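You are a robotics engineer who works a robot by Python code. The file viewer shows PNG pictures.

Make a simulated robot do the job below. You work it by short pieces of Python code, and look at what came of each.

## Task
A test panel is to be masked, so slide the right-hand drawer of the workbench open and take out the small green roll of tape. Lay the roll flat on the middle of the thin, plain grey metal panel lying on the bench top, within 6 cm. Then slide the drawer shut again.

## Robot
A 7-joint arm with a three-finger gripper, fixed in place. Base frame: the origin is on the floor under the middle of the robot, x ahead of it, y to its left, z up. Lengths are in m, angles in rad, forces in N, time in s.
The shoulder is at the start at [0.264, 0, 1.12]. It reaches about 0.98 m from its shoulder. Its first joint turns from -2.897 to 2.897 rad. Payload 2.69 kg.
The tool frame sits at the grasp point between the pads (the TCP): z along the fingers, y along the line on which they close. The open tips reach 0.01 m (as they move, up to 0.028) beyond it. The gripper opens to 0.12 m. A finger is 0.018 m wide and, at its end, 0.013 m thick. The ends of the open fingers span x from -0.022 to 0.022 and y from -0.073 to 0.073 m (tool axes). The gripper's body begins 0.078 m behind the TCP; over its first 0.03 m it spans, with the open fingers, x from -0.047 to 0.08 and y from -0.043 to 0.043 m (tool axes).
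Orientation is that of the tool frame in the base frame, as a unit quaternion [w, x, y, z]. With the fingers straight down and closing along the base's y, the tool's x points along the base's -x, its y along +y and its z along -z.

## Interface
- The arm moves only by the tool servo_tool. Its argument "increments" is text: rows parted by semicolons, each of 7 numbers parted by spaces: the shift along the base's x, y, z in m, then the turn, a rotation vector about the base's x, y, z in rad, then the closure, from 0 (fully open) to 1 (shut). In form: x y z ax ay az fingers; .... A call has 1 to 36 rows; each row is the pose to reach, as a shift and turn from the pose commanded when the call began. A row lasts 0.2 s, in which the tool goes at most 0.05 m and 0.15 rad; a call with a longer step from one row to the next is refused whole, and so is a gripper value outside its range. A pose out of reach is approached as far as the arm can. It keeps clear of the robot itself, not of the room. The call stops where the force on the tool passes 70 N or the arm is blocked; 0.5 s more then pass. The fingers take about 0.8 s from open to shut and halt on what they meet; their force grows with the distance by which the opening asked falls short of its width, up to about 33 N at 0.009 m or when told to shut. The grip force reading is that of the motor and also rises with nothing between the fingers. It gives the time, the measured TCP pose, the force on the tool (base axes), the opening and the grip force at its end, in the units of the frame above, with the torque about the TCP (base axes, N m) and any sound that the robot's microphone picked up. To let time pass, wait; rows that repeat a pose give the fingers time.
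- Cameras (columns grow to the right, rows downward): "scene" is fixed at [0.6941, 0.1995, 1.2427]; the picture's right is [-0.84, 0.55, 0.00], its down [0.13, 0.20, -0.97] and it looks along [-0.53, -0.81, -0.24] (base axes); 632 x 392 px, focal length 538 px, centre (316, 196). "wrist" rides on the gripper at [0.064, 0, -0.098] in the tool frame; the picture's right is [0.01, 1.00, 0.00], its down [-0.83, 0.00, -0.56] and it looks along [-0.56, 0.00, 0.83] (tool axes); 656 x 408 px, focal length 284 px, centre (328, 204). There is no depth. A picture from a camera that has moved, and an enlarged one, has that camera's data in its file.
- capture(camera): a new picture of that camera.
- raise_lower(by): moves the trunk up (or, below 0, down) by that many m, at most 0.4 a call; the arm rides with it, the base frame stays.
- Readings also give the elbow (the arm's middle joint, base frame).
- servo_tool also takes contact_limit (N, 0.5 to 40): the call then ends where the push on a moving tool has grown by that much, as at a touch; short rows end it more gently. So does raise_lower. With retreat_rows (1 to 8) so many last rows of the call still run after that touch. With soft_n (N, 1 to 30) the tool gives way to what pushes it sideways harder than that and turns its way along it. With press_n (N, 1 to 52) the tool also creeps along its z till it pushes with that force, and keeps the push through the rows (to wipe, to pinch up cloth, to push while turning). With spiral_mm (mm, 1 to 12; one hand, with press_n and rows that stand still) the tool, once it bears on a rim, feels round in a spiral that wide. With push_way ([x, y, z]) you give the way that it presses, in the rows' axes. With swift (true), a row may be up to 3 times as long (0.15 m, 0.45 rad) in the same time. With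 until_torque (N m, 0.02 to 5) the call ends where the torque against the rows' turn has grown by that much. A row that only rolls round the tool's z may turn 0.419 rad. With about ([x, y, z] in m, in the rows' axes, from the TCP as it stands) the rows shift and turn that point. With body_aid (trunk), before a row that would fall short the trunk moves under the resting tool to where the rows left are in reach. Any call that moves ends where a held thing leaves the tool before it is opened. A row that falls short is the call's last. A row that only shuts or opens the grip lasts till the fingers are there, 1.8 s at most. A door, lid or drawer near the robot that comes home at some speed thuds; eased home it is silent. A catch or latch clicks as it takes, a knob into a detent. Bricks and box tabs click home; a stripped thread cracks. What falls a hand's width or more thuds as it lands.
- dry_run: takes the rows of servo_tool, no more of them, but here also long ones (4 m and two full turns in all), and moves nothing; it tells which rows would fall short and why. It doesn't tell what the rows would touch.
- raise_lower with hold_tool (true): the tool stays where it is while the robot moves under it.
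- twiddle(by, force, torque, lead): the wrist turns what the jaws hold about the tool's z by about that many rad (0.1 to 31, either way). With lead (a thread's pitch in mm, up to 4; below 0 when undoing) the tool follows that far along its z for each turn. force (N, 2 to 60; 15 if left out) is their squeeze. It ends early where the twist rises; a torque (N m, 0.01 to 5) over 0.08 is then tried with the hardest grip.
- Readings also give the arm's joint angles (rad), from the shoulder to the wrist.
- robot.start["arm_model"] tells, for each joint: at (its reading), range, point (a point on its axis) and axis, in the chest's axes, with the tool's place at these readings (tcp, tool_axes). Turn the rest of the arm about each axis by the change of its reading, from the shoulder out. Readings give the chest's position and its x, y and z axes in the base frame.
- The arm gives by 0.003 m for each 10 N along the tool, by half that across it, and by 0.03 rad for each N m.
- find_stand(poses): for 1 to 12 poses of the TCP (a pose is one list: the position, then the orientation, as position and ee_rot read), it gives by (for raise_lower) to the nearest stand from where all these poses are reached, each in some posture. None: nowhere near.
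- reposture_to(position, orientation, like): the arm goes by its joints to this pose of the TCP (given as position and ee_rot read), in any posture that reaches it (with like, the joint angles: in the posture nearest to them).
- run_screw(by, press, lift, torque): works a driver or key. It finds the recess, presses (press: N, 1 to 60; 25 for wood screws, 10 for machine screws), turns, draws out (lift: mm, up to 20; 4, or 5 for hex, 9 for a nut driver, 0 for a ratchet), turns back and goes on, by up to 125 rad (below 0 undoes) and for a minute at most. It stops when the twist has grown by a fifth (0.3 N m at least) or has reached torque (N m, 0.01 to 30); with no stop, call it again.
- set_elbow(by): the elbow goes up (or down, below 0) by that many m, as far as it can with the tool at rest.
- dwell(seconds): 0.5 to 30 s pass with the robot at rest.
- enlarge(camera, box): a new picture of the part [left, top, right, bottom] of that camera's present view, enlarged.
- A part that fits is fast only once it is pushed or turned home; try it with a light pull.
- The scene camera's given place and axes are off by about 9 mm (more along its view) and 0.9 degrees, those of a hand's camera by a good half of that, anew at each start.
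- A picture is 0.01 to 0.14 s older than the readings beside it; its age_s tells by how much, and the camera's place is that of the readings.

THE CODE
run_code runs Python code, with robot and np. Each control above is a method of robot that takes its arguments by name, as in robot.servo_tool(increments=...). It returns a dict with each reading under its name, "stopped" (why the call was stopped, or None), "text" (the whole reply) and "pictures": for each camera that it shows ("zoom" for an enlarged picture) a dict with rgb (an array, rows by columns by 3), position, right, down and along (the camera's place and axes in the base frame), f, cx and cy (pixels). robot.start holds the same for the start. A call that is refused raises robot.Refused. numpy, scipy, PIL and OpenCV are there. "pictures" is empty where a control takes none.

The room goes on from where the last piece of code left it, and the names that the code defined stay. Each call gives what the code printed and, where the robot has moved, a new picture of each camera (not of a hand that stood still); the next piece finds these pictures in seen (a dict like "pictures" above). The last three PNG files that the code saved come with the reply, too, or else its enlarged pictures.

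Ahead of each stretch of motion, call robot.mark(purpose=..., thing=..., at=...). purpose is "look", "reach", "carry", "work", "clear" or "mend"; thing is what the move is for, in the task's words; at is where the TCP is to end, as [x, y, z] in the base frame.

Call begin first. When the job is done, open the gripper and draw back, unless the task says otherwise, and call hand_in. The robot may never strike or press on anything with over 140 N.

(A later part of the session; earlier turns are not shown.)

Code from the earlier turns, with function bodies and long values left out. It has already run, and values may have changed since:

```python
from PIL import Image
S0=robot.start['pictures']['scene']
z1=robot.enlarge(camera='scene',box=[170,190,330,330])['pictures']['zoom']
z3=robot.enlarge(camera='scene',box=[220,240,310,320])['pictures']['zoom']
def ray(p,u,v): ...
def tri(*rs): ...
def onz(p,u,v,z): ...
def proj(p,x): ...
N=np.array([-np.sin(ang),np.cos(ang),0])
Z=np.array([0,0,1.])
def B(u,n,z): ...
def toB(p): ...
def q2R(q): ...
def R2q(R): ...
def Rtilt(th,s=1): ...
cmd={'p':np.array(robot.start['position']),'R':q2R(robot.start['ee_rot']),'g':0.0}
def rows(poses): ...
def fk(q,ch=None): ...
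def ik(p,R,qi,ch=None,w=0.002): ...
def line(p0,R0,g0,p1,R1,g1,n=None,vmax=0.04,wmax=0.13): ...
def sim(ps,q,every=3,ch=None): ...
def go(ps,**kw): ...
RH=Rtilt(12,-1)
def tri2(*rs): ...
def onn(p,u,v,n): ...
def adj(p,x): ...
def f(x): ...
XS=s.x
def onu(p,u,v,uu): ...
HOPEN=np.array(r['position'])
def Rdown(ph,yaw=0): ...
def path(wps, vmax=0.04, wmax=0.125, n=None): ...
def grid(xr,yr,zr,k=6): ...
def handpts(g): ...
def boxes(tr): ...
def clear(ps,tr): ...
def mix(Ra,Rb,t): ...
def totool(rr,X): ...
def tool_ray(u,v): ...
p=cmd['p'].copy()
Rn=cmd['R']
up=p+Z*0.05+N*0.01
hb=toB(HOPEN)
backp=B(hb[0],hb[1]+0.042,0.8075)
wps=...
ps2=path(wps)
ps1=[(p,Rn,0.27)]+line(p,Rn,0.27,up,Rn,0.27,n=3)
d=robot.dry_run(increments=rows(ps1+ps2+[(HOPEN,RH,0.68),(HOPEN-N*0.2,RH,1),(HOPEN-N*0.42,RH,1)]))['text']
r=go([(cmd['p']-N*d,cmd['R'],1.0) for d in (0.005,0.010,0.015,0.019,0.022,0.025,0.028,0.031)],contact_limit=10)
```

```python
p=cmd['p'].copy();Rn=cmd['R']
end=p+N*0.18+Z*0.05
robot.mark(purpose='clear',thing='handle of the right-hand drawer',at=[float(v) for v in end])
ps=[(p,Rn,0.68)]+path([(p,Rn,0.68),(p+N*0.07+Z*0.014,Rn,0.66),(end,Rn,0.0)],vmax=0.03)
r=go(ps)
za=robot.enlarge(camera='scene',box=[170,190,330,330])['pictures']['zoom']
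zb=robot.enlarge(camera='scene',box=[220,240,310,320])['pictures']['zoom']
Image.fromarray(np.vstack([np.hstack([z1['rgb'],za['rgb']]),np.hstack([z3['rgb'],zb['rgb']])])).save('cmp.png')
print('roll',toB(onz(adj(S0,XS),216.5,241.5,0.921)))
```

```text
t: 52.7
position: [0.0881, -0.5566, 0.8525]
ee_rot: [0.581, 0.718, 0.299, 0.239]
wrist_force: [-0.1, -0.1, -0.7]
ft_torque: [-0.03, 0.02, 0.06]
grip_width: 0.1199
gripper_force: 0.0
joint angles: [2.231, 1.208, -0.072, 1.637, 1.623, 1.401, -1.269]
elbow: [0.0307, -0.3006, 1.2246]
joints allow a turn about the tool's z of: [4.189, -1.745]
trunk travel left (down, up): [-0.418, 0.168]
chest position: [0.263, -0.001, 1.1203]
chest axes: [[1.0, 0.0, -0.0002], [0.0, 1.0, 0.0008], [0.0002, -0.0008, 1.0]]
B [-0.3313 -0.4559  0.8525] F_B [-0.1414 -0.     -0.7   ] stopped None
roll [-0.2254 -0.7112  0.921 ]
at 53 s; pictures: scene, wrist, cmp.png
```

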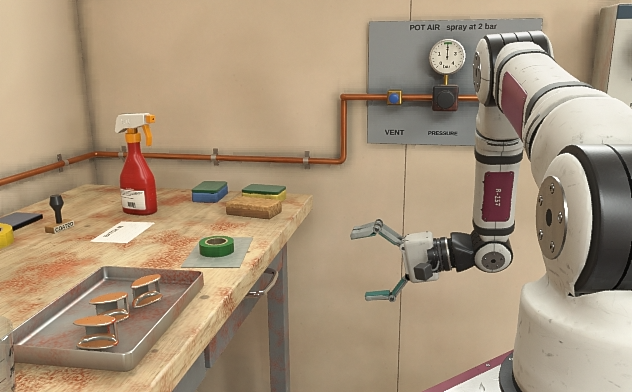

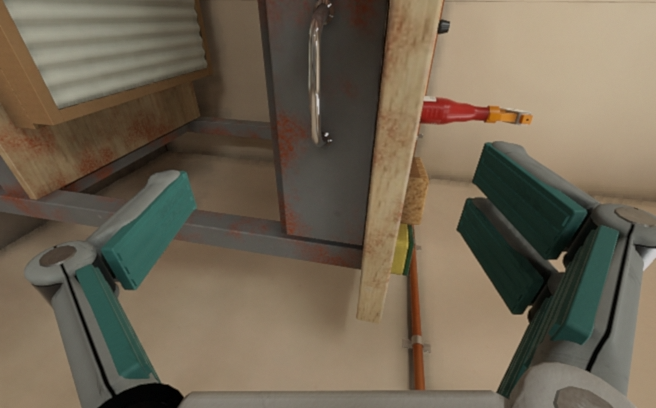

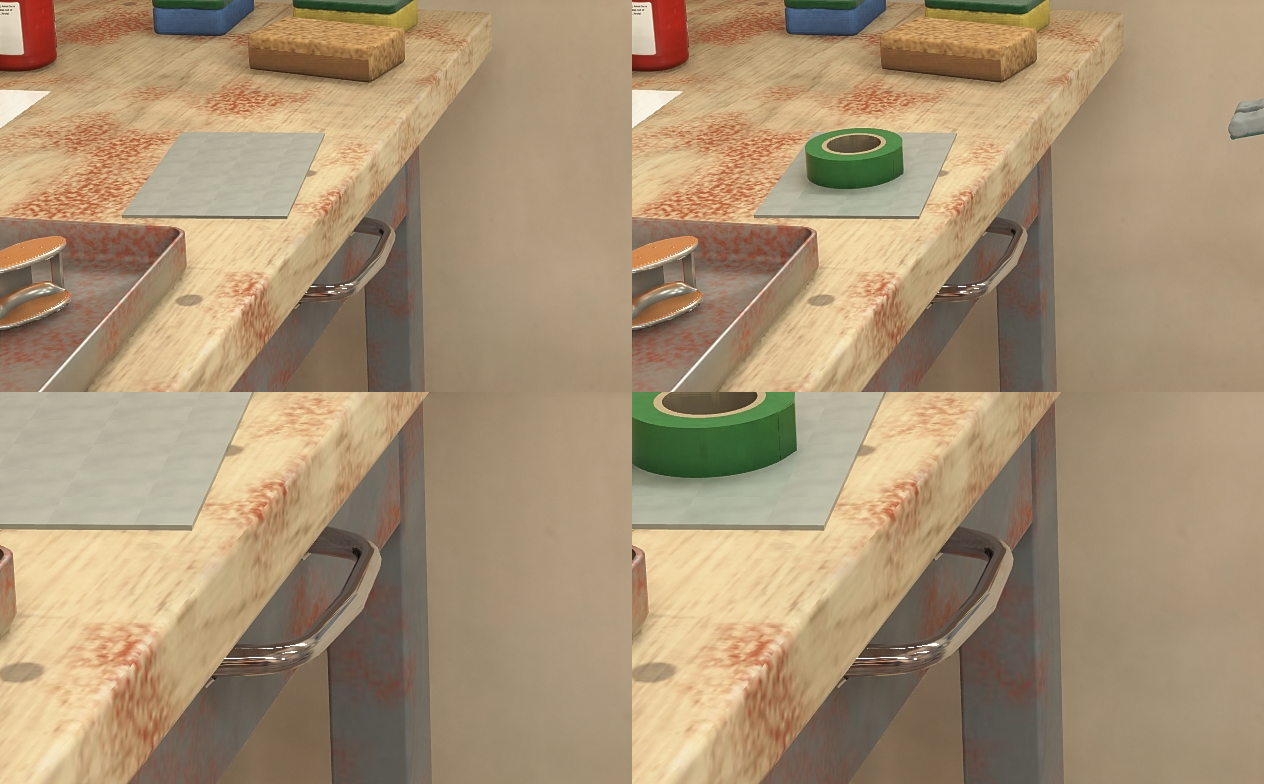

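Request:
hand_in()

```text
Handed in.
```

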